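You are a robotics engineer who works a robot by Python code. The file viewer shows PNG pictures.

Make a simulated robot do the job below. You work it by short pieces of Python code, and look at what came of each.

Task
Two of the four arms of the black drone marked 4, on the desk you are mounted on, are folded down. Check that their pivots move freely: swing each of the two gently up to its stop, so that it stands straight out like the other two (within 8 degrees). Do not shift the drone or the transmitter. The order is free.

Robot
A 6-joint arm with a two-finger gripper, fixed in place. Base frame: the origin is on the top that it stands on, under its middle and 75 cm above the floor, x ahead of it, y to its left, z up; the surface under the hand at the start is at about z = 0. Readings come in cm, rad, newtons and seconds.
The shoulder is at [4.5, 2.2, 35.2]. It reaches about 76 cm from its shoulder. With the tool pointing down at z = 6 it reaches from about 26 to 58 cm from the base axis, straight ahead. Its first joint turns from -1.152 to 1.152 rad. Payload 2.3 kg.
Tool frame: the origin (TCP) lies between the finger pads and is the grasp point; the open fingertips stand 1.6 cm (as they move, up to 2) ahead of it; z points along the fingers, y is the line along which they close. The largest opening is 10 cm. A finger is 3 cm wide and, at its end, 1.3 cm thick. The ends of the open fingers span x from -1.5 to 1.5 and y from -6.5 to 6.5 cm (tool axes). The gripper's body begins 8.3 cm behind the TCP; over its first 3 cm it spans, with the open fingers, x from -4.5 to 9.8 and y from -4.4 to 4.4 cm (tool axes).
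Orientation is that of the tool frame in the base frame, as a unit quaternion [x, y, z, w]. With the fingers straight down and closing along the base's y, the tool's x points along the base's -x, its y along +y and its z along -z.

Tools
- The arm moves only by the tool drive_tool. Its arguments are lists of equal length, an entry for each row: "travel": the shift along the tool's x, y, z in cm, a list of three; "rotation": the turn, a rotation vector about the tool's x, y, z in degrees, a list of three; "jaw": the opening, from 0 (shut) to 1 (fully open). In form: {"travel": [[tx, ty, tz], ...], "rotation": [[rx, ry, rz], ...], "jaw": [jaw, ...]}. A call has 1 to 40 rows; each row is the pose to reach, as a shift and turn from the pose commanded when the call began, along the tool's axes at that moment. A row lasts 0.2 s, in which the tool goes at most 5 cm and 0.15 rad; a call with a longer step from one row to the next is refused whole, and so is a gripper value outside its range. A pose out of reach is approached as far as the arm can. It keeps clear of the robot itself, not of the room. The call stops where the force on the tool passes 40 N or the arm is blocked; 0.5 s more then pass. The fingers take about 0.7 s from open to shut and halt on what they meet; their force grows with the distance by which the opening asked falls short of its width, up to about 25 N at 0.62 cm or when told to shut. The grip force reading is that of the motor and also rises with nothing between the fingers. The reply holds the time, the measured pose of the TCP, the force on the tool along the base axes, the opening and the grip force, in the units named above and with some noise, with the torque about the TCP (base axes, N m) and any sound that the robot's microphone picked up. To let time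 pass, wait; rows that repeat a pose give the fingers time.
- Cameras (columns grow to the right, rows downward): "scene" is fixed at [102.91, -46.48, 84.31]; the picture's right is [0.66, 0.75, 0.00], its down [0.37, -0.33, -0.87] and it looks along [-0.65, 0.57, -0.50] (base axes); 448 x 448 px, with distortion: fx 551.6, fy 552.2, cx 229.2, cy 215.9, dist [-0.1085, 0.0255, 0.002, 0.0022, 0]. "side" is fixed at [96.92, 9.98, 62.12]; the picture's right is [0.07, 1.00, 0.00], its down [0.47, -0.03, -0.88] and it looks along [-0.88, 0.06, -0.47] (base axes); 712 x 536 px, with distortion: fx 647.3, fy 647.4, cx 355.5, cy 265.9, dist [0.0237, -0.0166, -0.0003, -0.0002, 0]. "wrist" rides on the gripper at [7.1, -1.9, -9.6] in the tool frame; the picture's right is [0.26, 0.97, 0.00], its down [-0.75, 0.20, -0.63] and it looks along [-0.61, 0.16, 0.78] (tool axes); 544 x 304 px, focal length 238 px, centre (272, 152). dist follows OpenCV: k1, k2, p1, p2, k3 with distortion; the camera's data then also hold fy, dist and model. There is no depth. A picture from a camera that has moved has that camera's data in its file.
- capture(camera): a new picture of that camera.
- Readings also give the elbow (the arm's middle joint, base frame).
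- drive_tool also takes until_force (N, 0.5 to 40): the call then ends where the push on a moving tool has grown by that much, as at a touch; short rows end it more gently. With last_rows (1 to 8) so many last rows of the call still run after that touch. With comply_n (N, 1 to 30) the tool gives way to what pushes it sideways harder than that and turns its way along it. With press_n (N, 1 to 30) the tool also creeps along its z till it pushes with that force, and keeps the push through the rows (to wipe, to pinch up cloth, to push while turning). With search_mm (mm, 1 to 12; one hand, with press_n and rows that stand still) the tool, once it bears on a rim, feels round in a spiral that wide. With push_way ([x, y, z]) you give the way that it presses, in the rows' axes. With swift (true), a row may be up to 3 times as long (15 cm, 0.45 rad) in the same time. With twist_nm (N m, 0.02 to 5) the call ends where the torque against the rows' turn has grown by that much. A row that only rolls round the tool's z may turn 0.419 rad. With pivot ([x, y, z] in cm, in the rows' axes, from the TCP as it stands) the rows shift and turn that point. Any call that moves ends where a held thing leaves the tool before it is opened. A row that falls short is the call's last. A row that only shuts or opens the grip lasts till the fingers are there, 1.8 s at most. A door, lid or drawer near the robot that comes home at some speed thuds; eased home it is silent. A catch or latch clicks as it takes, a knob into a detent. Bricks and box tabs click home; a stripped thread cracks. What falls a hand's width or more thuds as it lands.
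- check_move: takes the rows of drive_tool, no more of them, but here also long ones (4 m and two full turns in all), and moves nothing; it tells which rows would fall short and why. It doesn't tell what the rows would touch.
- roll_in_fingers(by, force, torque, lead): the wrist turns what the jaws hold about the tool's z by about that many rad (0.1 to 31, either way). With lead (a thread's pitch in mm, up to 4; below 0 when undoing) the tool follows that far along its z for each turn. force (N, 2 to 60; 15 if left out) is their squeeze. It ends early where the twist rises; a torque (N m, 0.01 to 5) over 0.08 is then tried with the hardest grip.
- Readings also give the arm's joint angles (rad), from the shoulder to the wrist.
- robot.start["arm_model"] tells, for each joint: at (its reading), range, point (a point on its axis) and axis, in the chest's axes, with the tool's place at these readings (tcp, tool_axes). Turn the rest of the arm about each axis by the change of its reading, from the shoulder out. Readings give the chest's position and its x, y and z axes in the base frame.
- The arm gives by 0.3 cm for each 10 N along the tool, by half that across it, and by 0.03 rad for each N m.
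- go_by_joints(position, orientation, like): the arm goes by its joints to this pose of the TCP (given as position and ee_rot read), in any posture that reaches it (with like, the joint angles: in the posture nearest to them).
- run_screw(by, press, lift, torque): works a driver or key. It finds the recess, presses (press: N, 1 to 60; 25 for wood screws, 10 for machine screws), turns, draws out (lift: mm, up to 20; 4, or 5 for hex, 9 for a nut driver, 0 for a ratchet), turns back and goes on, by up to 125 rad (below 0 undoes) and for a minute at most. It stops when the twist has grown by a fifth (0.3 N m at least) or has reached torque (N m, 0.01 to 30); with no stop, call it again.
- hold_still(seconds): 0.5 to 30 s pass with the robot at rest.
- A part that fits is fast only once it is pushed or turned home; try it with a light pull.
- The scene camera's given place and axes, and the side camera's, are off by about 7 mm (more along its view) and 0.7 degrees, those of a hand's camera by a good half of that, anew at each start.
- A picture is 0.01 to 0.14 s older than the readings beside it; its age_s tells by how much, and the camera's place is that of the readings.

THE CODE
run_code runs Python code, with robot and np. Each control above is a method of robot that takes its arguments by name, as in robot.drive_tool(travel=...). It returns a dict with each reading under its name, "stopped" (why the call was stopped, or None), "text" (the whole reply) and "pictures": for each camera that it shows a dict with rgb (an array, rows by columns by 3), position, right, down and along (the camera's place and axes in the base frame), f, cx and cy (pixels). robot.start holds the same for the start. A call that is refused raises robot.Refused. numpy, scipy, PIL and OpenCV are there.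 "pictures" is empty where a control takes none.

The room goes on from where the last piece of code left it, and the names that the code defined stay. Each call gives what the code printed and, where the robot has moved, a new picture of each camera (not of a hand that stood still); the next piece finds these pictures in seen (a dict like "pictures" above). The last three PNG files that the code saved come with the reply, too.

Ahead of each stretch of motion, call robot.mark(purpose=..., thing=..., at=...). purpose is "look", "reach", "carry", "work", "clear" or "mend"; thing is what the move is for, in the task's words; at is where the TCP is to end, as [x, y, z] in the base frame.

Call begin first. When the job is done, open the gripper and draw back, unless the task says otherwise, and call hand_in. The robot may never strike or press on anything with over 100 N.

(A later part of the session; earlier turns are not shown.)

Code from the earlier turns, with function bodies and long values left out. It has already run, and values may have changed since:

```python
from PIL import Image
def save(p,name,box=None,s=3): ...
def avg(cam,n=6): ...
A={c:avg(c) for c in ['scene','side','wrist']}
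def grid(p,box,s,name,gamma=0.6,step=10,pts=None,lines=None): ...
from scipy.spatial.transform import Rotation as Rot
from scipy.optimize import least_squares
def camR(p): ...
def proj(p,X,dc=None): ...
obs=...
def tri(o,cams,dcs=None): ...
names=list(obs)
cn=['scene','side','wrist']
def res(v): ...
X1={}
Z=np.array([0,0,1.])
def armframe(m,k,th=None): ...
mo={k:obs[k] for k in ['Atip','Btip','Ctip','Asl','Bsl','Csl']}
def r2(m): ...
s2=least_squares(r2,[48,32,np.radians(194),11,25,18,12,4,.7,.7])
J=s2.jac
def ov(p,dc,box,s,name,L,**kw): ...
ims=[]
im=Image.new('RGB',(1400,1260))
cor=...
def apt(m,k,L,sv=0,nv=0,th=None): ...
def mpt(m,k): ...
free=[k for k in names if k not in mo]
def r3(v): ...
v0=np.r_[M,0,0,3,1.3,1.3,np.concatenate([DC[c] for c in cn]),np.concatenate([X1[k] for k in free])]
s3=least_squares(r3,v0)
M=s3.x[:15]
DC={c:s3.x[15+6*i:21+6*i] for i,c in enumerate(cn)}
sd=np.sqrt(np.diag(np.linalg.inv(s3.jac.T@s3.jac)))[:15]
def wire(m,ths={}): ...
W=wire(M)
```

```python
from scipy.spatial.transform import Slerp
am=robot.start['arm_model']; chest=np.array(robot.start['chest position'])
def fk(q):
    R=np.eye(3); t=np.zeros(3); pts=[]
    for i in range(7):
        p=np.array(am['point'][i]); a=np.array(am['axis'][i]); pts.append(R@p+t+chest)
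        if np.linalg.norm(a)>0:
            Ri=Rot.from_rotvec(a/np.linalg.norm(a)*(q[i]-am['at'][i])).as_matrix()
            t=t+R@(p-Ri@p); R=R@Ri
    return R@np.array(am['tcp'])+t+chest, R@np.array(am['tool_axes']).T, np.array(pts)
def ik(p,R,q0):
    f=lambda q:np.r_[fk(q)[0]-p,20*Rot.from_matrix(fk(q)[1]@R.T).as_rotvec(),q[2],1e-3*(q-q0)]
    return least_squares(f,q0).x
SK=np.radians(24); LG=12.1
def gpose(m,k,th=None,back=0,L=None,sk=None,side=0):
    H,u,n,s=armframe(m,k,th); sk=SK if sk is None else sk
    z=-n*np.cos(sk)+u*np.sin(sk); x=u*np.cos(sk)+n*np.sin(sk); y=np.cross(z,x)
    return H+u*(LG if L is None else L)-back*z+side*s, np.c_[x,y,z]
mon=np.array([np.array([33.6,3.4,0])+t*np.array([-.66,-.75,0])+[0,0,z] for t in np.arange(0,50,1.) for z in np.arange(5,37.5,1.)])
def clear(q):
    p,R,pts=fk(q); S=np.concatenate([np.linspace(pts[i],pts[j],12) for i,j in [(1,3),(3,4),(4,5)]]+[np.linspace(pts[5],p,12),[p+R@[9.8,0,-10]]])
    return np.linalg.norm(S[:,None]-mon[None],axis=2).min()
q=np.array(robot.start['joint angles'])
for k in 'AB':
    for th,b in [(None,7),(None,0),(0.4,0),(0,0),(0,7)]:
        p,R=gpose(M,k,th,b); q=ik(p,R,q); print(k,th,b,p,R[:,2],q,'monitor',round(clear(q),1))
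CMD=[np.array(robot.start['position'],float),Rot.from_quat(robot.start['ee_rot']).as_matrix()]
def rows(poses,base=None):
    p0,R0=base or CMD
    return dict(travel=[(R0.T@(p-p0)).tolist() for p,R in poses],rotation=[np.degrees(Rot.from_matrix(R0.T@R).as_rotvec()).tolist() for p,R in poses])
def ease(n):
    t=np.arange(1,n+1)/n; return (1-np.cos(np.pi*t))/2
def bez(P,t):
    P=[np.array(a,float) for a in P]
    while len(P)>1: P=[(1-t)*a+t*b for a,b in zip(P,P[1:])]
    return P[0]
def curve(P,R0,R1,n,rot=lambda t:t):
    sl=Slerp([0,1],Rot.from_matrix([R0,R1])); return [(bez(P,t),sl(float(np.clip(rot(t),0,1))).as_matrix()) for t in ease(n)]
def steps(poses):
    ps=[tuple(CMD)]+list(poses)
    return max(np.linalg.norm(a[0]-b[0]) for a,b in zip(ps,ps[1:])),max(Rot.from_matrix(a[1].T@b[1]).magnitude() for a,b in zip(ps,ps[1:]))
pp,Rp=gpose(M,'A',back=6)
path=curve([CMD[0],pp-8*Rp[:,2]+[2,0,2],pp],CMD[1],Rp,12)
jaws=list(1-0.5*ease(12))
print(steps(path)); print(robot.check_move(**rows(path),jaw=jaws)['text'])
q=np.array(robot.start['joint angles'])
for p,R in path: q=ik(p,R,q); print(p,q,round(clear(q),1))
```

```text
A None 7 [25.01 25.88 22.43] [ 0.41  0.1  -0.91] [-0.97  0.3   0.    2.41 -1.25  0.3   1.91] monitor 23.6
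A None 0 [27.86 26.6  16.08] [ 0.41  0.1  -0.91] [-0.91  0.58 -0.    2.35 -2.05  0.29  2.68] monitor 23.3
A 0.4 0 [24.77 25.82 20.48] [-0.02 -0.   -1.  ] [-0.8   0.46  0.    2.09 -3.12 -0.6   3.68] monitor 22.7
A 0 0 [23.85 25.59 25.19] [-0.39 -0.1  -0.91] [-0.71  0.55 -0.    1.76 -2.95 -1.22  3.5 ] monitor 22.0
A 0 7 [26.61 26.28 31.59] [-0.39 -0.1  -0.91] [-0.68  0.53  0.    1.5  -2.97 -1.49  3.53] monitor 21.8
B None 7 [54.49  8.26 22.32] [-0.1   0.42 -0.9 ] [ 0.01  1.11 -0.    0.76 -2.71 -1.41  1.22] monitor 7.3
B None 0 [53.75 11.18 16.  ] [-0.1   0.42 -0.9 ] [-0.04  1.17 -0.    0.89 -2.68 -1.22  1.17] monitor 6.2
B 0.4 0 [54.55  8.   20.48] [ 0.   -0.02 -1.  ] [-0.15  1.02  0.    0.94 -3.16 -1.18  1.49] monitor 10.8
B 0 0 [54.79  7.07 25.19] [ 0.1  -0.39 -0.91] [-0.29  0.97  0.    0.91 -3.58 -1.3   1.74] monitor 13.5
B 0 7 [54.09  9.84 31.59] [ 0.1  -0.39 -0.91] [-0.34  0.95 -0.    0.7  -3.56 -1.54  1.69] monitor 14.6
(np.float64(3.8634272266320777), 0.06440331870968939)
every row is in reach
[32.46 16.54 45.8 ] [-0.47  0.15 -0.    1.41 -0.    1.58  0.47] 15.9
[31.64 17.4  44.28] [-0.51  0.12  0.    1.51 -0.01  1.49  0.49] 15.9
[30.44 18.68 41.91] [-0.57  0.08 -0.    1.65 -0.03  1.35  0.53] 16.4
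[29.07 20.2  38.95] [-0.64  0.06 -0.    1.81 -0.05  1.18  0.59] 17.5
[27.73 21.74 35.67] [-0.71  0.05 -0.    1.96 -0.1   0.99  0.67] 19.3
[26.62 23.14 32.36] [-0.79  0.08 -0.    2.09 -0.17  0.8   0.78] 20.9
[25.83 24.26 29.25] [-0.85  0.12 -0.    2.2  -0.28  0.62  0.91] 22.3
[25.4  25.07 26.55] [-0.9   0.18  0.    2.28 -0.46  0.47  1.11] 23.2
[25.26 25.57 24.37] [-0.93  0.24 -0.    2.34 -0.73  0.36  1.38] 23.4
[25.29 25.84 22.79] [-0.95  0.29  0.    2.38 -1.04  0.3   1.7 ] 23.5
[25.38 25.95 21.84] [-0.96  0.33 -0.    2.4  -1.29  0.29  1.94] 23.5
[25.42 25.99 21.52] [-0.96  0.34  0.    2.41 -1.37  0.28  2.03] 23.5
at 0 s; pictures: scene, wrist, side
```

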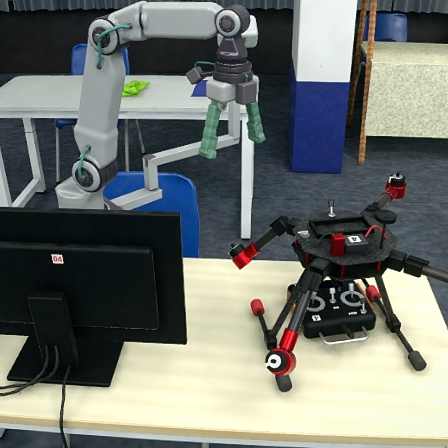

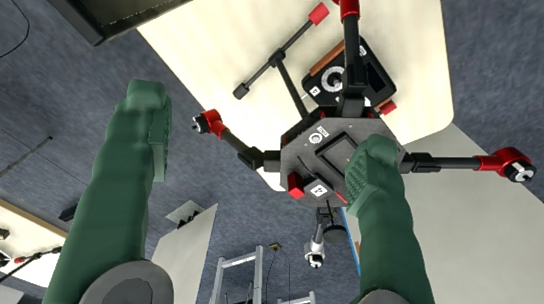

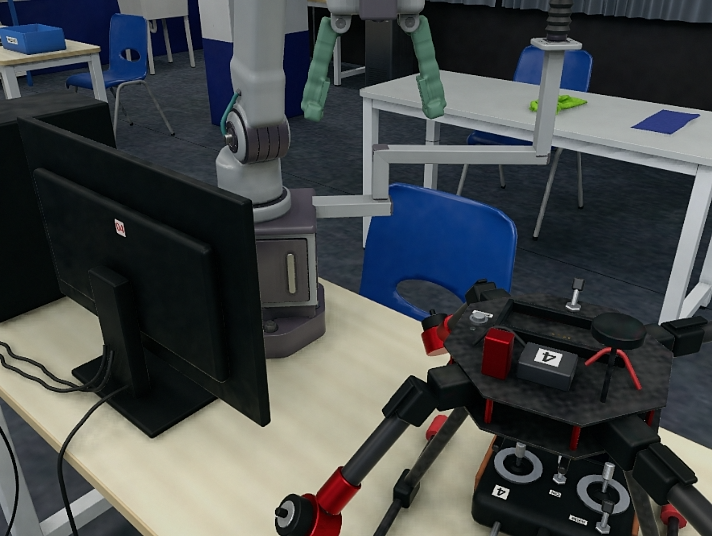

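```python
def gpose(m,k,th=None,back=0,L=None,sk=None,roll=None,side=0):
    H,u,n,s=armframe(m,k,th); sk=np.radians(GR[k][0] if sk is None else sk); roll=np.radians(GR[k][1] if roll is None else roll)
    n2=n*np.cos(roll)+s*np.sin(roll)
    z=-n2*np.cos(sk)+u*np.sin(sk); x=u*np.cos(sk)+n2*np.sin(sk); y=np.cross(z,x)
    return H+u*(LG if L is None else L)-back*z+side*y, np.c_[x,y,z]
def ik2(p,R):
    j1=-np.arctan2(p[1],p[0]); best=None
    for j7 in (-2,0,2):
        f=lambda q:np.r_[fk(q)[0]-p,20*Rot.from_matrix(fk(q)[1]@R.T).as_rotvec(),q[2]]
        r=least_squares(f,[j1,.4,0,1.5,0,1.2,j7],bounds=([-1.117,-1.46,-.01,.035,-2.86,0,-3],[1.117,2.05,.01,2.565,2.86,2.007,3]))
        if best is None or r.cost<best.cost: best=r
        if best.cost<1e-6: break
    return best.x,best.cost
for k,opts in [('A',[(24,0),(32,0),(32,-12),(32,12),(38,0)]),('B',[(24,0),(32,0),(24,-15),(30,-15),(30,-22)])]:
    for sk,ro in opts:
        print(k,sk,ro)
        for th,b in [(None,6),(None,0),(0.4,0),(0,0)]:
            p,R=gpose(M,k,th,b,sk=sk,roll=ro); q,c=ik2(p,R); print('   ',th,b,R[:,2],q,round(c,3),'monitor',round(clear(q),1))
```

```text
A 24 0
    None 6 [ 0.41  0.1  -0.91] [-0.96  0.34 -0.    2.41 -1.37  0.28  2.03] 0.0 monitor 23.5
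    None 0 [ 0.41  0.1  -0.91] [-0.91  0.58  0.    2.35 -2.05  0.29  2.68] 0.0 monitor 23.3
    0.4 0 [-0.02 -0.   -1.  ] [-0.8   0.46 -0.    2.09  0.02  0.6   0.54] 0.0 monitor 22.7
    0 0 [-0.39 -0.1  -0.91] [-0.71  0.55  0.    1.76  0.2   1.22  0.36] 0.0 monitor 22.0
A 32 0
    None 6 [ 0.28  0.07 -0.96] [-0.89  0.35  0.    2.28 -0.58  0.32  1.17] 0.0 monitor 23.2
    None 0 [ 0.28  0.07 -0.96] [-0.85  0.57 -0.    2.25 -1.16  0.18  1.74] 0.0 monitor 23.0
    0.4 0 [-0.15 -0.04 -0.99] [-0.76  0.53 -0.    1.98  0.11  0.78  0.43] 0.0 monitor 22.4
    0 0 [-0.51 -0.13 -0.85] [-0.68  0.65  0.    1.65  0.23  1.37  0.33] 0.0 monitor 21.7
A 32 -12
    None 6 [ 0.31 -0.1  -0.94] [-0.99  0.44 -0.    2.13 -0.63  0.57  1.41] 0.0 monitor 23.7
    None 0 [ 0.31 -0.1  -0.94] [-0.94  0.62 -0.    2.14 -0.88  0.42  1.65] 0.0 monitor 23.4
    0.4 0 [-0.12 -0.21 -0.97] [-0.84  0.59  0.    1.88 -0.07  0.91  0.74] 0.0 monitor 22.9
    0 0 [-0.47 -0.3  -0.83] [-0.76  0.7  -0.    1.55  0.11  1.47  0.53] 0.0 monitor 22.3
A 32 12
    None 6 [ 0.22  0.24 -0.94] [-0.75  0.32 -0.    2.37  0.19  0.12  0.18] 0.0 monitor 20.8
    None 0 [ 0.22  0.24 -0.94] [-0.75  0.56  0.    2.33  2.86  0.08 -2.49] 0.0 monitor 20.9
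    0.4 0 [-0.2   0.13 -0.97] [-0.67  0.5   0.    2.05  0.36  0.7   0.03] 0.0 monitor 20.5
    0 0 [-0.56  0.04 -0.83] [-0.61  0.61  0.    1.73  0.37  1.3   0.11] 0.0 monitor 21.0
A 38 0
    None 6 [ 0.18  0.05 -0.98] [-0.84  0.39  0.    2.17 -0.25  0.44  0.81] 0.0 monitor 22.9
    None 0 [ 0.18  0.05 -0.98] [-0.82  0.58 -0.    2.17 -0.43  0.25  0.98] 0.0 monitor 22.8
    0.4 0 [-0.25 -0.06 -0.97] [-0.73  0.58  0.    1.89  0.16  0.91  0.38] 0.0 monitor 22.2
    0 0 [-0.6  -0.15 -0.79] [-0.67  0.72  0.    1.57  0.26  1.48  0.32] 0.0 monitor 21.4
B 24 0
    None 6 [-0.1   0.42 -0.9 ] [ 0.    1.11 -0.    0.78  0.44  1.38 -1.93] 0.0 monitor 7.2
    None 0 [-0.1   0.42 -0.9 ] [-0.04  1.17 -0.    0.89  0.47  1.22 -1.97] 0.0 monitor 6.2
    0.4 0 [ 0.   -0.02 -1.  ] [-0.15  1.02 -0.    0.94 -0.02  1.18 -1.66] 0.0 monitor 10.8
    0 0 [ 0.1  -0.39 -0.91] [-0.29  0.97 -0.    0.91 -0.44  1.3  -1.4 ] 0.0 monitor 13.5
B 32 0
    None 6 [-0.07  0.29 -0.95] [-0.06  1.05 -0.    0.86  0.31  1.3  -1.85] 0.0 monitor 9.1
    None 0 [-0.07  0.29 -0.95] [-0.09  1.13  0.    0.94  0.33  1.15 -1.88] 0.0 monitor 7.7
    0.4 0 [ 0.04 -0.15 -0.99] [-0.21  1.01  0.    0.96 -0.17  1.16 -1.54] 0.0 monitor 11.6
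    0 0 [ 0.13 -0.51 -0.85] [-0.33  1.   -0.    0.92 -0.58  1.32 -1.31] 0.0 monitor 13.8
B 24 -15
    None 6 [ 0.13  0.45 -0.88] [ 0.02  0.86 -0.    1.35  0.62  0.9  -2.07] 0.0 monitor 11.8
    None 0 [ 0.13  0.45 -0.88] [-0.03  0.99 -0.    1.32  0.68  0.79 -2.1 ] 0.0 monitor 10.0
    0.4 0 [ 0.24  0.03 -0.97] [-0.15  0.84 -0.    1.35 -0.01  0.71 -1.56] 0.0 monitor 13.0
    0 0 [ 0.33 -0.34 -0.88] [-0.29  0.78  0.    1.33 -0.58  0.87 -1.13] 0.0 monitor 16.0
B 30 -15
    None 6 [ 0.14  0.36 -0.92] [-0.03  0.83  0.    1.36  0.49  0.85 -1.93] 0.0 monitor 12.8
    None 0 [ 0.14  0.36 -0.92] [-0.07  0.97 -0.    1.33  0.54  0.74 -1.96] 0.0 monitor 10.4
    0.4 0 [ 0.25 -0.08 -0.97] [-0.19  0.84 -0.    1.35 -0.19  0.73 -1.38] 0.0 monitor 13.3
    0 0 [ 0.34 -0.43 -0.84] [-0.33  0.81 -0.    1.32 -0.7   0.93 -1.01] 0.0 monitor 16.2
B 30 -22
    None 6 [ 0.25  0.36 -0.9 ] [-0.03  0.76 -0.    1.55  0.61  0.65 -1.99] 0.0 monitor 11.9
    None 0 [ 0.25  0.36 -0.9 ] [-0.07  0.92  0.    1.47  0.68  0.57 -2.04] 0.0 monitor 9.7
    0.4 0 [ 0.35 -0.06 -0.93] [-0.2   0.79  0.    1.49 -0.26  0.53 -1.24] 0.0 monitor 12.4
    0 0 [ 0.44 -0.41 -0.8 ] [-0.33  0.76  0.    1.47 -0.84  0.78 -0.8 ] 0.0 monitor 15.5
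at 0 s; pictures: none, as the robot has not moved
```

```python
GR={'A':(32,-12),'B':(32,-15)}; LG=11.8
def drive(poses,jaws,**kw):
    r=robot.drive_tool(**rows(poses),jaw=[float(j) for j in jaws],**kw)
    meas=[np.array(r['position'],float),Rot.from_quat(r['ee_rot']).as_matrix()]
    if r['stopped'] is None: CMD[:]=[poses[-1][0].copy(),poses[-1][1].copy()]
    else: CMD[:]=meas
    print(r['text']); print('cmd-meas',CMD[0]-meas[0],np.degrees(Rot.from_matrix(CMD[1]@meas[1].T).as_rotvec()))
    return r
pp,Rp=gpose(M,'A',back=5.5)
path=curve([CMD[0],pp-9*Rp[:,2],pp],CMD[1],Rp,12)
jaws=list(1-0.5*ease(12))
print(steps(path),robot.check_move(**rows(path),jaw=jaws)['text'])
robot.mark(purpose='reach',thing='folded arm of the drone nearer the robot',at=gpose(M,'A')[0].tolist())
r=drive(path,jaws)
B1={c:avg(c,4) for c in cn}
W=wire(M)
ov(B1['wrist'],DC['wrist'],(0,0,544,304),2.8,'a.png',W,step=0)
```

```text
(np.float64(4.078552157805829), 0.045487113040467576) every row is in reach
time_s: 2.9
position: [26.47, 27.29, 21.56]
ee_rot: [-0.051, 0.985, -0.063, 0.154]
wrist_force: [-0.3, 0.6, -0.6]
moment: [0.0, 0.04, -0.02]
opening: 5.03
gripper_force: 0.0
joint angles: [-0.983, 0.454, 0.0, 2.126, -0.634, 0.567, 1.417]
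elbow: [11.52, 17.07, 60.7]
joints allow a turn about the tool's z of: [1.571, -4.363]
chest position: [-0.04, -0.03, 35.18]
chest axes: [[1.0, 0.0, 0.0], [0.0, 1.0, 0.0], [0.0, 0.0, 1.0]]
cmd-meas [-0.13 -0.07 -0.06] [ 0.17 -0.03  0.32]
at 3 s; pictures: scene, wrist, side, a.png
```

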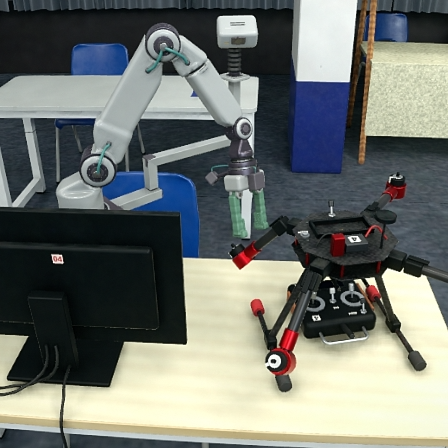

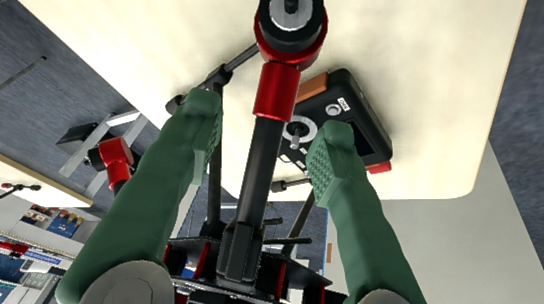

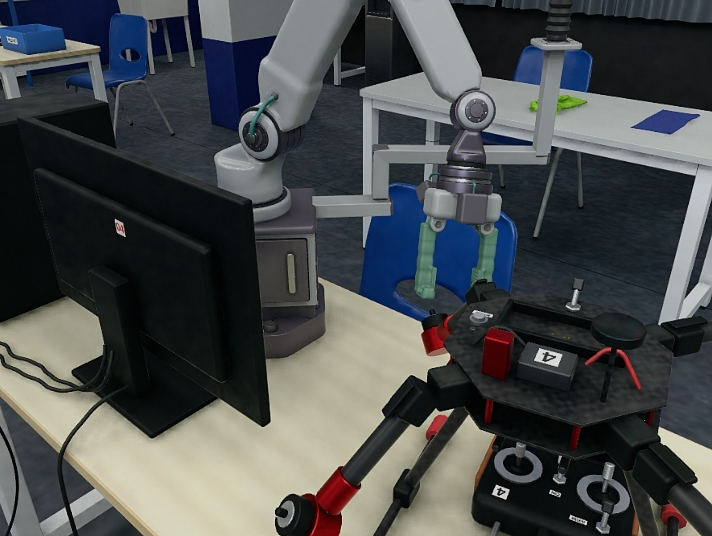

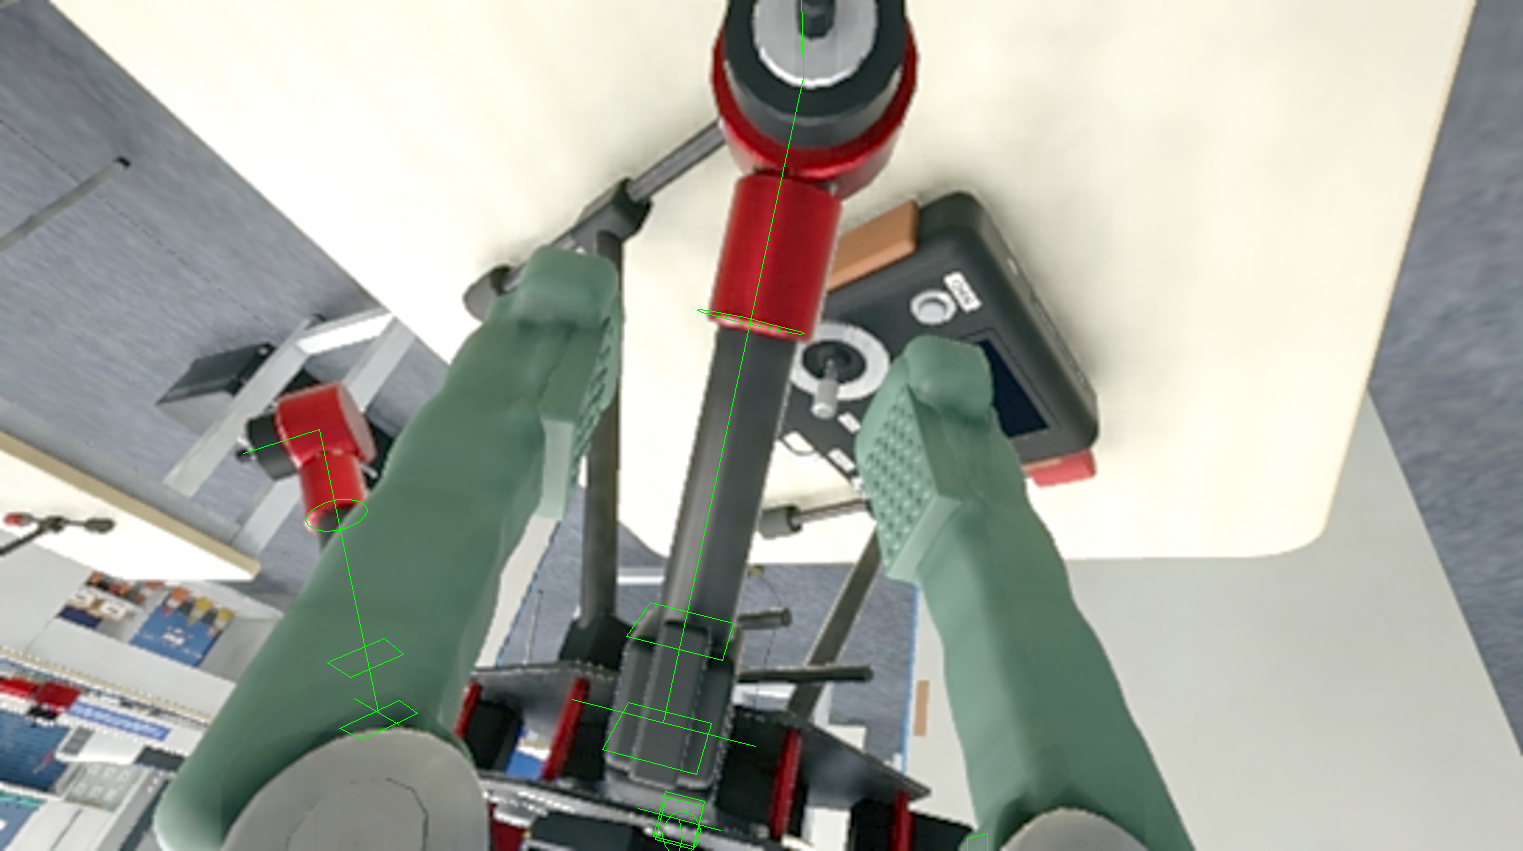

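```python
grid(B1['wrist'],(170,0,370,220),6,'a.png',gamma=0.6)
grid(B1['wrist'],(200,200,300,304),10,'b.png',gamma=0.45)
grid(B1['side'],(400,200,530,365),8,'c.png',gamma=0.6)
```

```text
at 3 s; pictures: a.png, b.png, c.png
```

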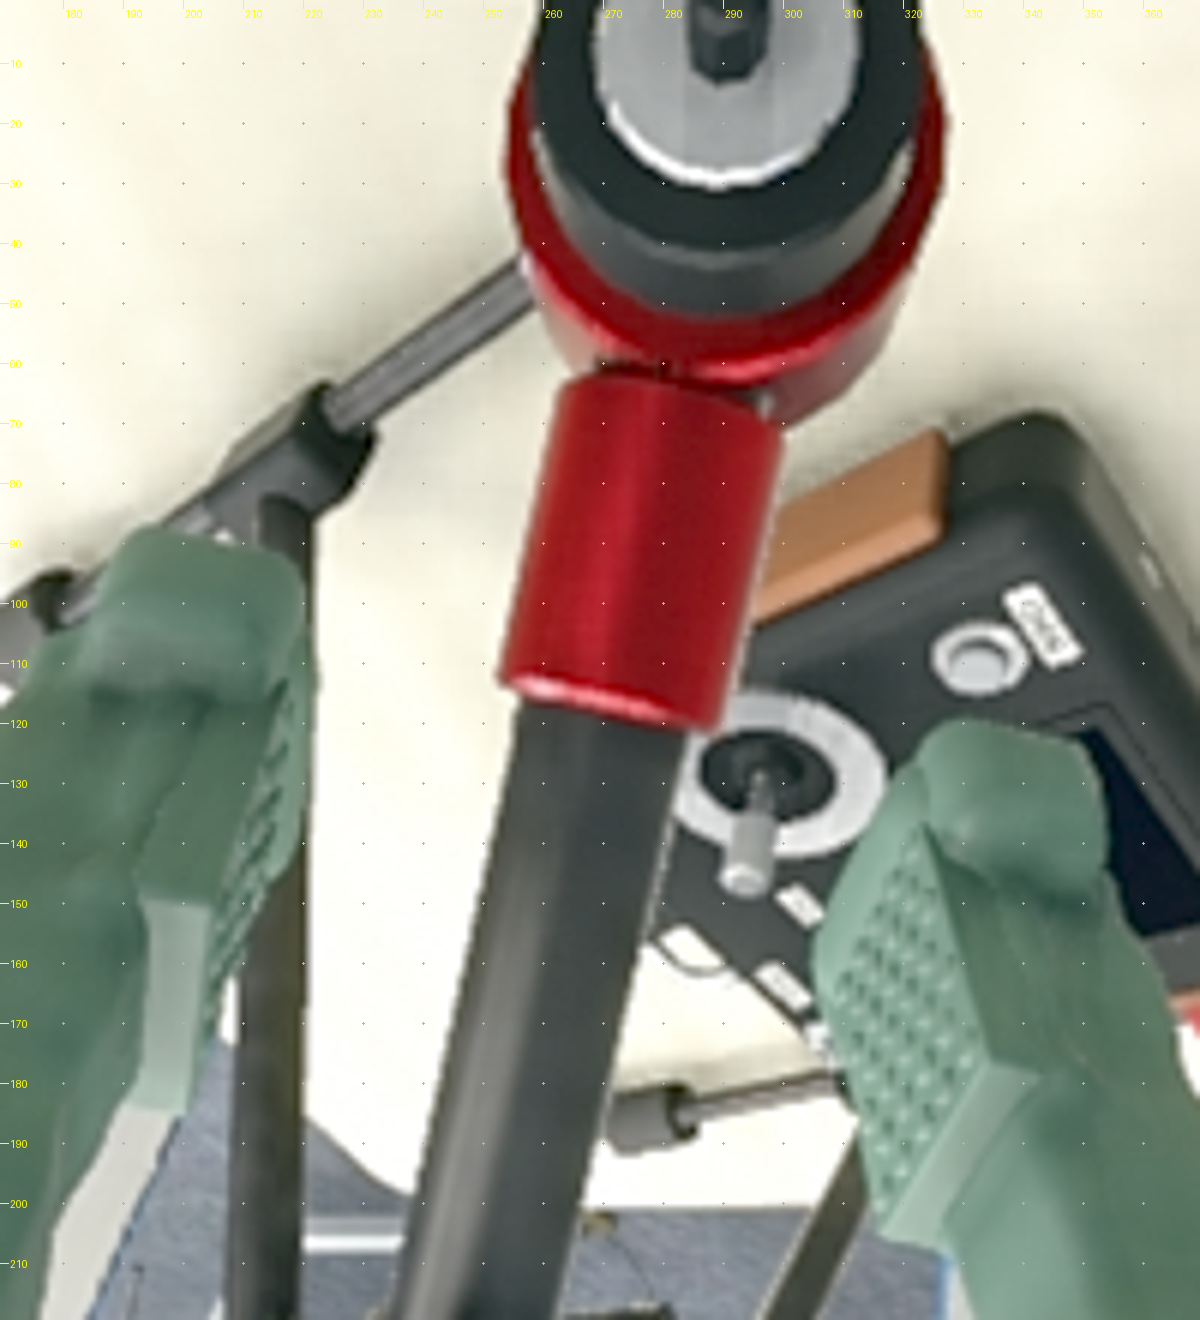

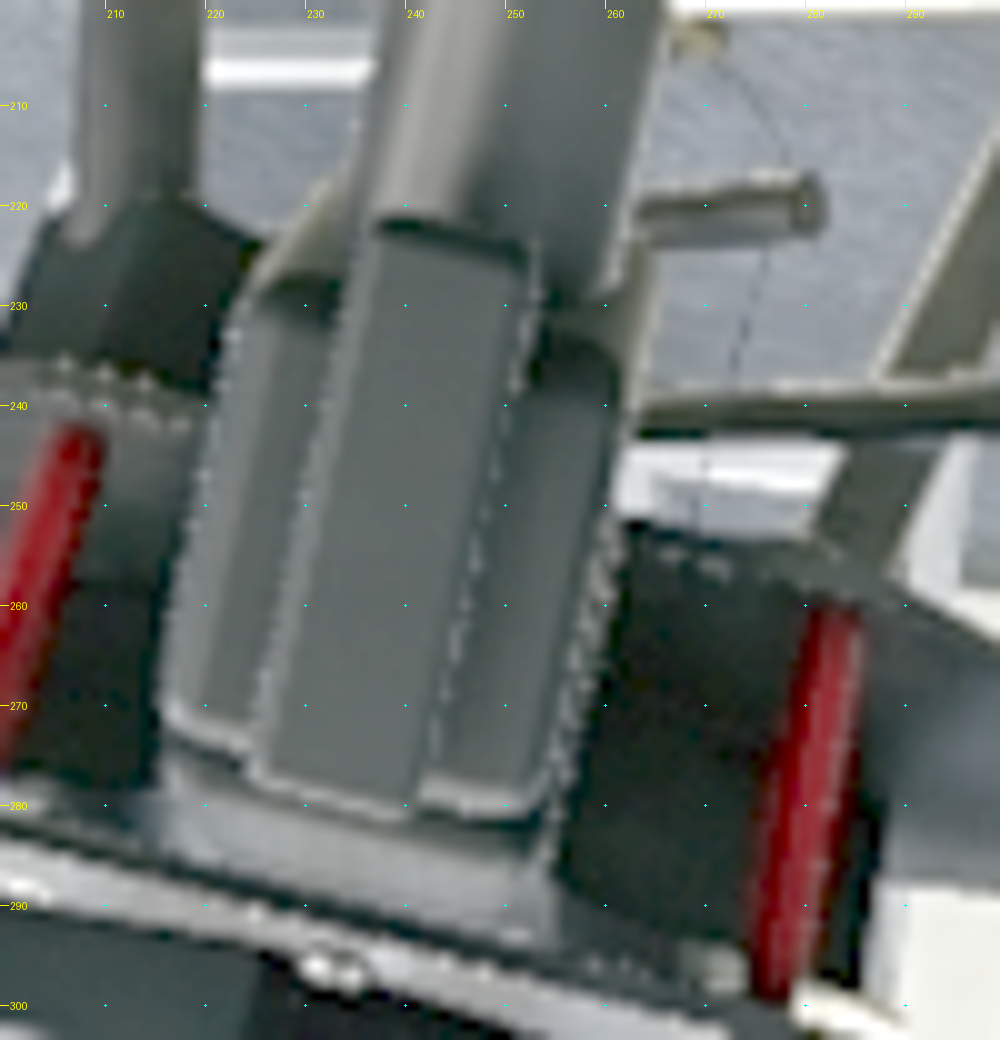

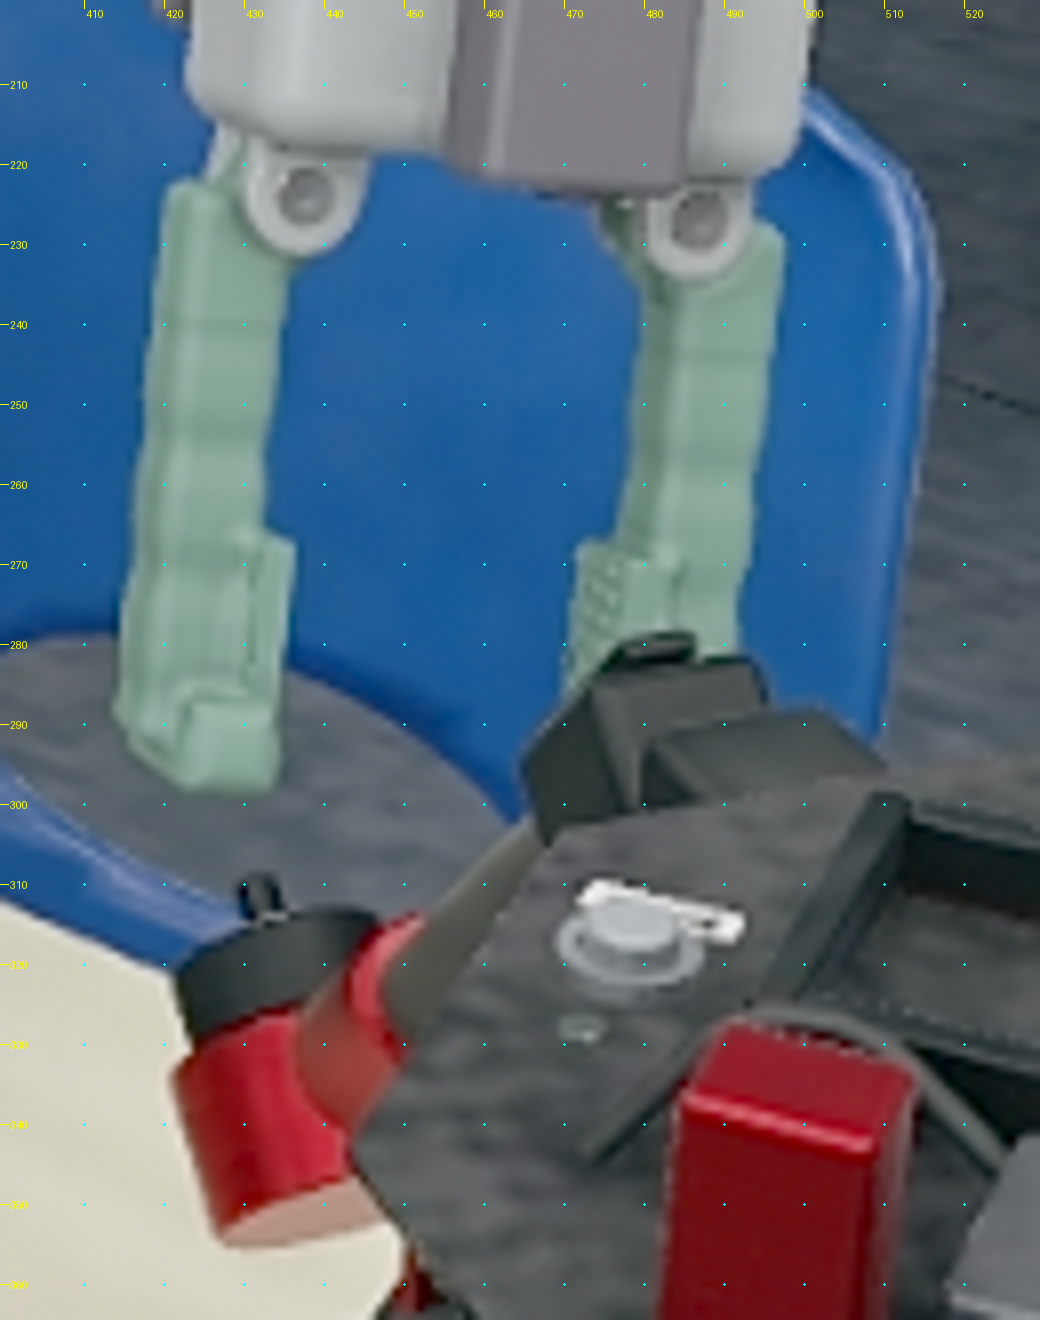

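```python
V=dict(A); V['w1']=B1['wrist']; TOOL={'w1':(np.array(r['position']),Rot.from_quat(r['ee_rot']).as_matrix())}
mo['Asl']=dict(mo['Asl'],w1=(271,117.3)); mo['Btip']=dict(mo['Btip'],w1=(85.5,163)); mo['Atip']=dict(mo['Atip'],w1=(291.3,-1))
cor+=[('w1','A',0,1,1,217.5,271.5),('w1','A',0,-1,1,253,279.5),('w1','A',1,1,1,224.5,229),('w1','A',1,-1,1,260.5,236)]
pads=[(1,-1,204.3,150.3),(-1,-1,200,185),(1,1,334,176.3),(-1,1,316,205.3)]
WV=['wrist','w1']
def unpack(v):
    dcs={c:v[15+6*i:21+6*i] for i,c in enumerate(cn)}; base=dict(dcs); nf=33+3*len(free)
    for i,w in enumerate(WV): dcs[w]=base['wrist']+v[nf+3+6*i:nf+9+6*i]
    return v[:15],dcs,base,v[33:nf].reshape(-1,3),v[nf:nf+3],v[nf+3:].reshape(-1,6)
def r4(v):
    m,dcs,base,Xs,pd,jit=unpack(v); r=[]
    for k,o in mo.items():
        for c,uv in o.items(): r+=list((proj(V[c],mpt(m,k),dcs[c])[0]-uv)/(.6 if c in cn else 2 if k[1:]=='tip' else .8))
    for c,k,i,ss,nn,u,w in cor: r+=list((proj(V[c],apt(m,k,m[11+i],ss*m[13],nn*m[14]),dcs[c])[0]-(u,w))/(.6 if c in cn else 1.2))
    for k,X in zip(free,Xs):
        for c,uv in obs[k].items(): r+=list((proj(V[c],X,dcs[c])[0]-uv)/0.6)
    p,R=TOOL['w1']
    for a,b,u,w in pads: r+=list((proj(V['w1'],p+R@(pd*[a,b,1]),base['wrist'])[0]-(u,w))/.8)
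    r.append((pd[1]-2.515)/.06)
    for c in cn:
        s=0.55 if c=='wrist' else 1
        r+=list(base[c][:3]/(np.array([.4,.4,.7])*s))+list(base[c][3:]/(np.radians(.45)*s))
    r+=list((jit/[.04,.04,.04,.002,.002,.002]).ravel())
    return np.array(r)
s4=least_squares(r4,np.r_[s3.x,1,2.5,-1.3,np.zeros(12)]); Mold=M.copy()
M,DC,base,Xs,pd,jit=unpack(s4.x)
print(M,np.degrees(M[[2,8,9]]),pd); sd=np.sqrt(np.diag(np.linalg.inv(s4.jac.T@s4.jac)))[:15]; print(sd); print(np.sqrt(np.mean(s4.fun**2)),np.abs(s4.fun).max())
for c in DC: print(c,DC[c][:3],np.degrees(DC[c][3:]))
print(dict(zip(free,Xs)))
p,R=TOOL['w1']
for mm in (Mold,M): print('grip point in tool frame',R.T@(gpose(mm,'A')[0]-p), 'hinge',armframe(mm,'A')[0])
W=wire(M)+[[p+R@(pd*[a,b,1]) for a,b in [(1,1),(1,-1),(-1,-1),(-1,1),(1,1)]],[p,p+R[:,2]*5.5]]
ov(B1['wrist'],DC['w1'],(0,0,544,304),2.8,'a.png',W,step=0)
```

```text
[48.87 32.2   3.39 13.29 25.12 16.65 10.75  3.72  0.86  0.87  0.03 -0.29  2.69  1.21  1.17] [193.96  49.17  49.76] [ 0.97  2.62 -2.26]
[0.16 0.09 0.   0.09 0.2  0.11 0.09 0.06 0.01 0.01 0.06 0.08 0.08 0.02 0.02]
0.8025047750659088 3.1326587882354793
scene [ 0.27 -0.12  0.27] [ 0.12 -0.08 -0.12]
side [ 0.07  0.2  -0.02] [ 0.2  -0.3   0.03]
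wrist [0.17 0.07 0.44] [-0.18 -0.11 -0.24]
w1 [0.1  0.03 0.45] [-0.29 -0.01 -0.18]
{'lab': array([52.7 , 29.92, 28.74]), 'btn': array([43.77, 26.08, 27.43]), 'led': array([45.33, 25.17, 27.05]), 'redbox': array([52.02, 25.63, 30.78]), 'txlab': array([45.61, 30.21,  4.9 ]), 'gps': array([56.49, 33.36, 34.26]), 'sw': array([41.24, 36.81, 29.8 ]), 'footRL': array([31.44, 25.76,  1.81]), 'footGL': array([51.51, 13.81,  1.43]), 'footRR': array([46.48, 50.96,  0.82]), 'gpsfoot': array([56.54, 33.5 , 26.88]), 'cable': array([47.87, 24.72, 26.97])}
grip point in tool frame [ 0.14 -0.03  5.52] hinge [35.58 28.54 25.19]
grip point in tool frame [-0.3   0.44  5.71] hinge [35.97 29.   25.12]
at 3 s; pictures: a.png
```

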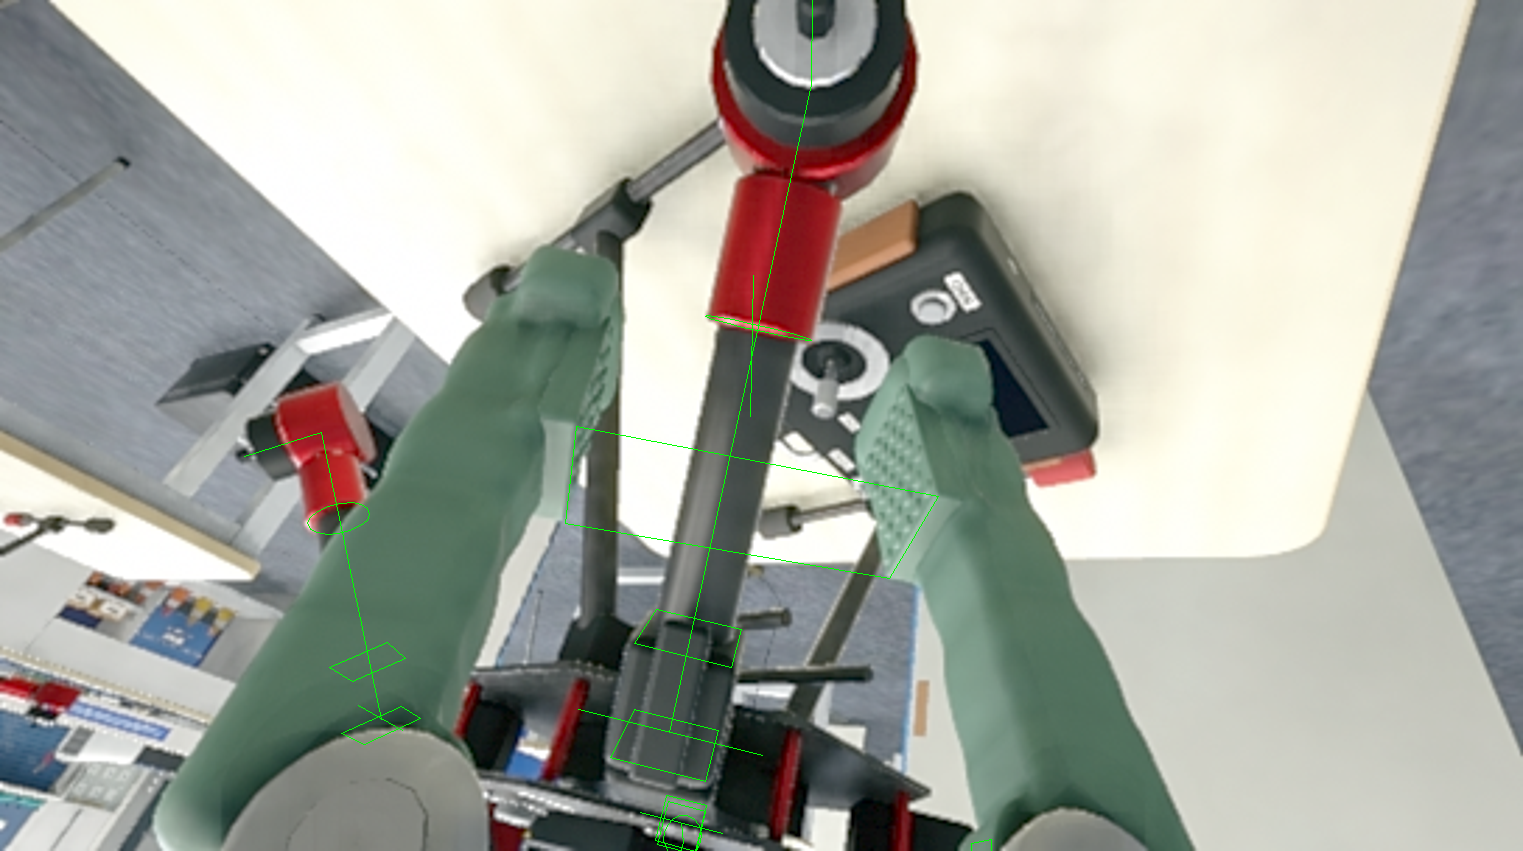

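```python
grid(A['side'],(295,0,455,125),8,'a.png',gamma=0.7)
grid(A['scene'],(180,55,275,165),7,'/tmp/t0.png',gamma=0.7); grid(B1['scene'],(195,150,290,260),7,'/tmp/t1.png',gamma=0.7)
im=Image.new('RGB',(1330,770)); im.paste(Image.open('/tmp/t0.png'),(0,0)); im.paste(Image.open('/tmp/t1.png'),(665,0)); im.save('b.png')
grid(A['wrist'],(110,70,200,200),7,'c.png',gamma=0.6)
```

```text
at 3 s; pictures: t1.png, b.png, c.png
```

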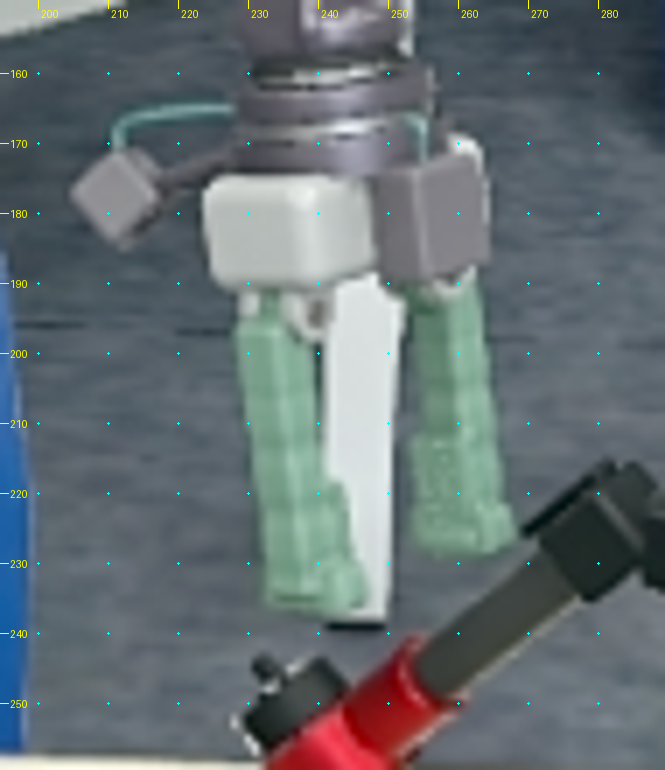

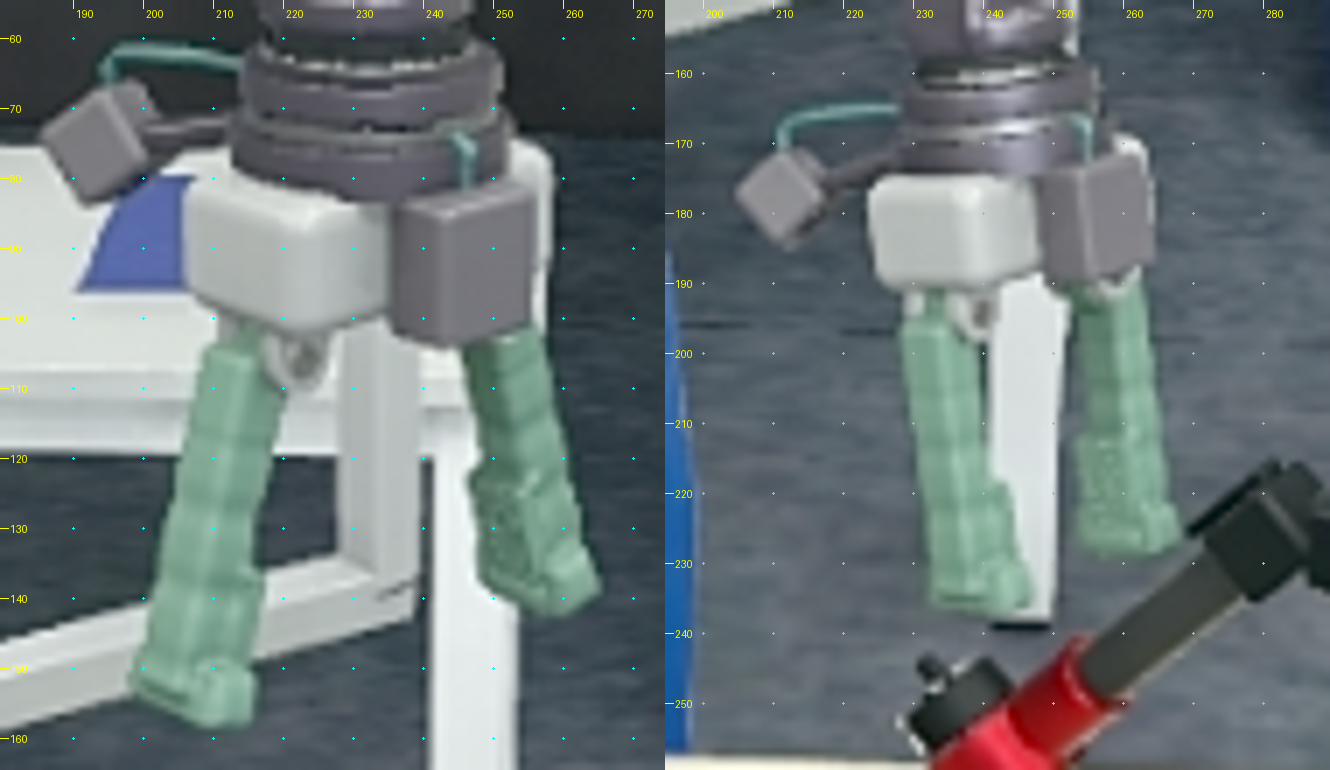

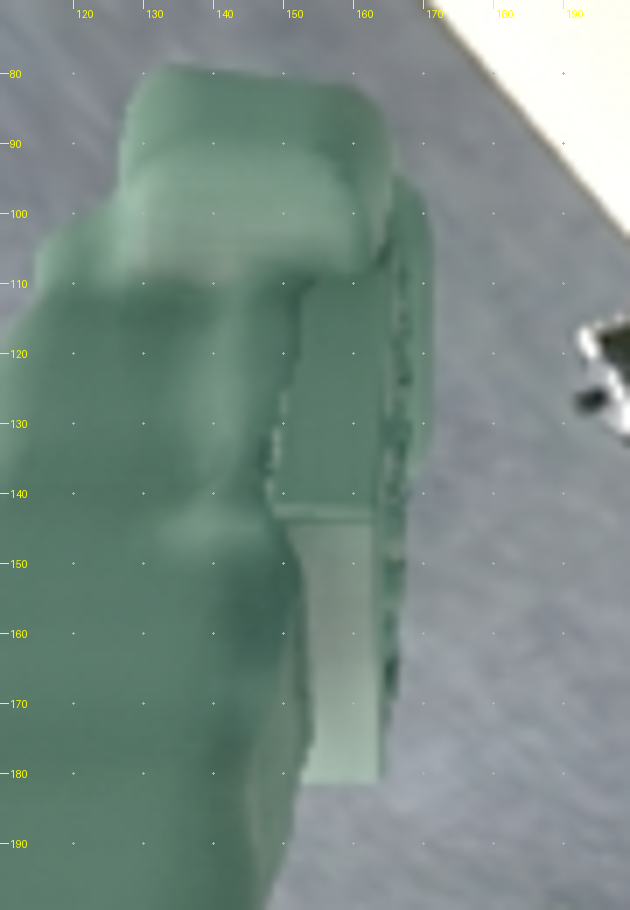

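View /workdir/runs/start0/a.png

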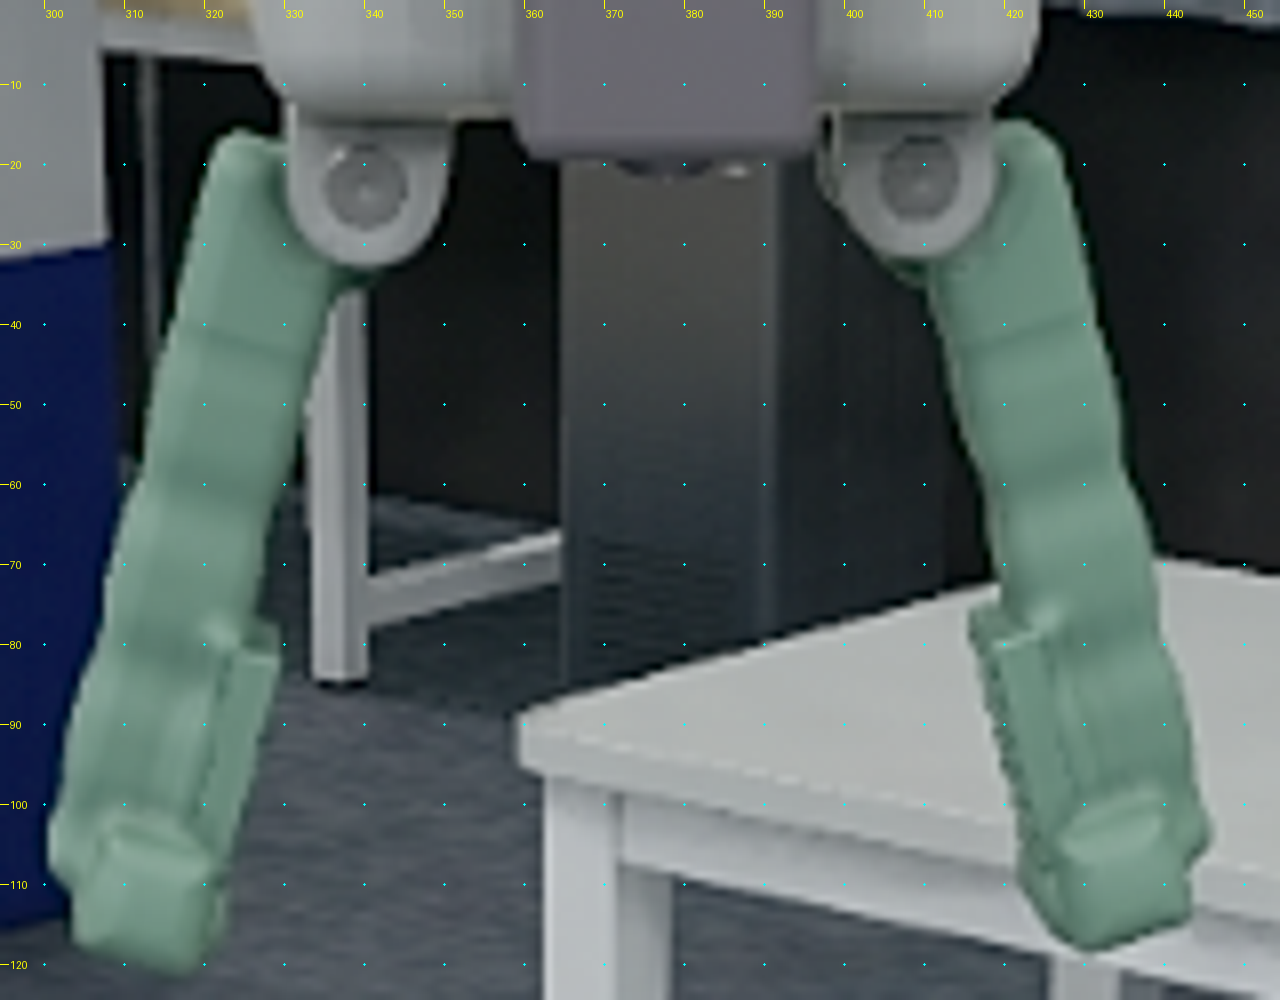

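```python
TOOL['wrist']=(np.array(robot.start['position']),Rot.from_quat(robot.start['ee_rot']).as_matrix())
piv=[('wrist','side',-1,340.2,22.6),('wrist','side',1,409.5,21.7),('wrist','scene',-1,223,105.5),('w1','side',-1,437.7,223.7),('w1','side',1,486.5,226.7),('w1','scene',-1,239.7,194)]
pads0=[('wrist',1,-1,163,143.3),('wrist',-1,-1,163.5,181),('wrist',1,1,366.8,182.5),('wrist',-1,1,346.5,210.5),('side',-1,-1,329,81.5),('side',1,-1,329,77.5),('side',-1,1,419,80),('side',1,1,415.7,76.3)]
def unpack(v):
    dcs={c:v[15+6*i:21+6*i] for i,c in enumerate(cn)}; base=dict(dcs); nf=33+3*len(free)
    for i,w in enumerate(WV): dcs[w]=base['wrist']+v[nf+8+6*i:nf+14+6*i]
    return v[:15],dcs,base,v[33:nf].reshape(-1,3),v[nf:nf+8],v[nf+8:].reshape(-1,6)
def r4(v):
    m,dcs,base,Xs,pd,jit=unpack(v); r=[]
    for k,o in mo.items():
        for c,uv in o.items(): r+=list((proj(V[c],mpt(m,k),dcs[c])[0]-uv)/(.6 if c in cn else 2 if k[1:]=='tip' else .8))
    for c,k,i,ss,nn,u,w in cor: r+=list((proj(V[c],apt(m,k,m[11+i],ss*m[13],nn*m[14]),dcs[c])[0]-(u,w))/(.6 if c in cn else 1.2))
    for k,X in zip(free,Xs):
        for c,uv in obs[k].items(): r+=list((proj(V[c],X,dcs[c])[0]-uv)/0.6)
    p,R=TOOL['w1']
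    for a,b,u,w in pads: r+=list((proj(V['w1'],p+R@(pd[:3]*[a,b,1]),base['wrist'])[0]-(u,w))/.8)
    p,R=TOOL['wrist']
    for c,a,b,u,w in pads0: r+=list((proj(V[c],p+R@(pd[[0,3,4]]*[a,b,1]),base[c])[0]-(u,w))/.8)
    for t,c,b,u,w in piv:
        p,R=TOOL[t]; r+=list((proj(V[c],p+R@(pd[5:8]*[1,b,1]),base[c])[0]-(u,w))/.6)
    r.append((np.hypot(pd[1]-pd[6],pd[2]-pd[7])-np.hypot(pd[3]-pd[6],pd[4]-pd[7]))/.03)
    for c in cn:
        s=0.55 if c=='wrist' else 1
        r+=list(base[c][:3]/(np.array([.4,.4,.7])*s))+list(base[c][3:]/(np.radians(.45)*s))
    r+=list((jit/[.04,.04,.04,.002,.002,.002]).ravel())
    return np.array(r)
s4=least_squares(r4,np.r_[s3.x,1,2.5,-2.2,4.5,-2.2,-1.5,3.3,-8,np.zeros(12)])
M,DC,base,Xs,pd,jit=unpack(s4.x)
print(M,np.degrees(M[[2,8,9]]),pd); sd=np.sqrt(np.diag(np.linalg.inv(s4.jac.T@s4.jac)))[:15]; print(sd); print(np.sqrt(np.mean(s4.fun**2)),np.abs(s4.fun).max()); print(s4.fun[-67:])
for c in DC: print(c,DC[c][:3],np.degrees(DC[c][3:]))
print(dict(zip(free,Xs)))
p,R=TOOL['w1']
for mm in (Mold,M): print('grip point in tool frame',R.T@(gpose(mm,'A')[0]-p), 'hinge',armframe(mm,'A')[0])
```

```text
[48.5  32.11  3.39 13.4  25.22 16.67 10.76  3.76  0.86  0.87  0.   -0.34  2.66  1.21  1.17] [193.95  49.12  49.7 ] [ 1.03  2.81 -2.08  4.3  -2.22 -1.14  3.18 -7.6 ]
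[0.08 0.07 0.   0.07 0.19 0.09 0.08 0.06 0.01 0.01 0.05 0.07 0.07 0.02 0.02]
0.7833644945036615 3.0664448174184145
[ 0.08  0.89  0.75  0.65  0.34 -0.    1.05  0.11 -0.88 -0.96 -0.13 -1.59 -0.29  0.33 -1.03  0.92  0.74  0.65 -0.2  -0.13 -0.37  0.62 -0.32 -0.43
  0.83 -0.65 -0.07 -0.46 -0.8   1.42  0.06  0.05  0.07  0.64  0.41 -0.1   1.01 -0.14 -0.3   0.05  0.04 -0.11 -0.27 -0.17 -0.15 -0.05  0.29 -0.58
 -0.19  0.61 -0.67 -0.29 -0.91 -0.1  -0.98  0.79  0.32  0.06  0.06 -0.16  0.07 -0.38 -0.61  0.32 -0.68 -0.01  0.1 ]
scene [-0.06 -0.12  0.03] [ 0.02 -0.05 -0.12]
side [-0.07 -0.06 -0.03] [ 0.13 -0.26 -0.09]
wrist [ 0.17 -0.13 -0.11] [-0.22 -0.04 -0.23]
w1 [ 0.12 -0.17 -0.1 ] [-0.3  -0.03 -0.23]
{'lab': array([52.36, 29.82, 28.85]), 'btn': array([43.38, 25.97, 27.55]), 'led': array([44.94, 25.06, 27.17]), 'redbox': array([51.68, 25.52, 30.91]), 'txlab': array([45.21, 30.08,  4.94]), 'gps': array([56.17, 33.29, 34.39]), 'sw': array([40.8 , 36.77, 29.89]), 'footRL': array([30.97, 25.61,  1.85]), 'footGL': array([51.14, 13.63,  1.47]), 'footRR': array([46.09, 50.9 ,  0.82]), 'gpsfoot': array([56.21, 33.41, 26.98]), 'cable': array([47.5 , 24.6 , 27.08])}
grip point in tool frame [ 0.14 -0.03  5.52] hinge [35.58 28.54 25.19]
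grip point in tool frame [0.15 0.35 5.47] hinge [35.49 28.88 25.22]
at 3 s; pictures: none, as the robot has not moved
```

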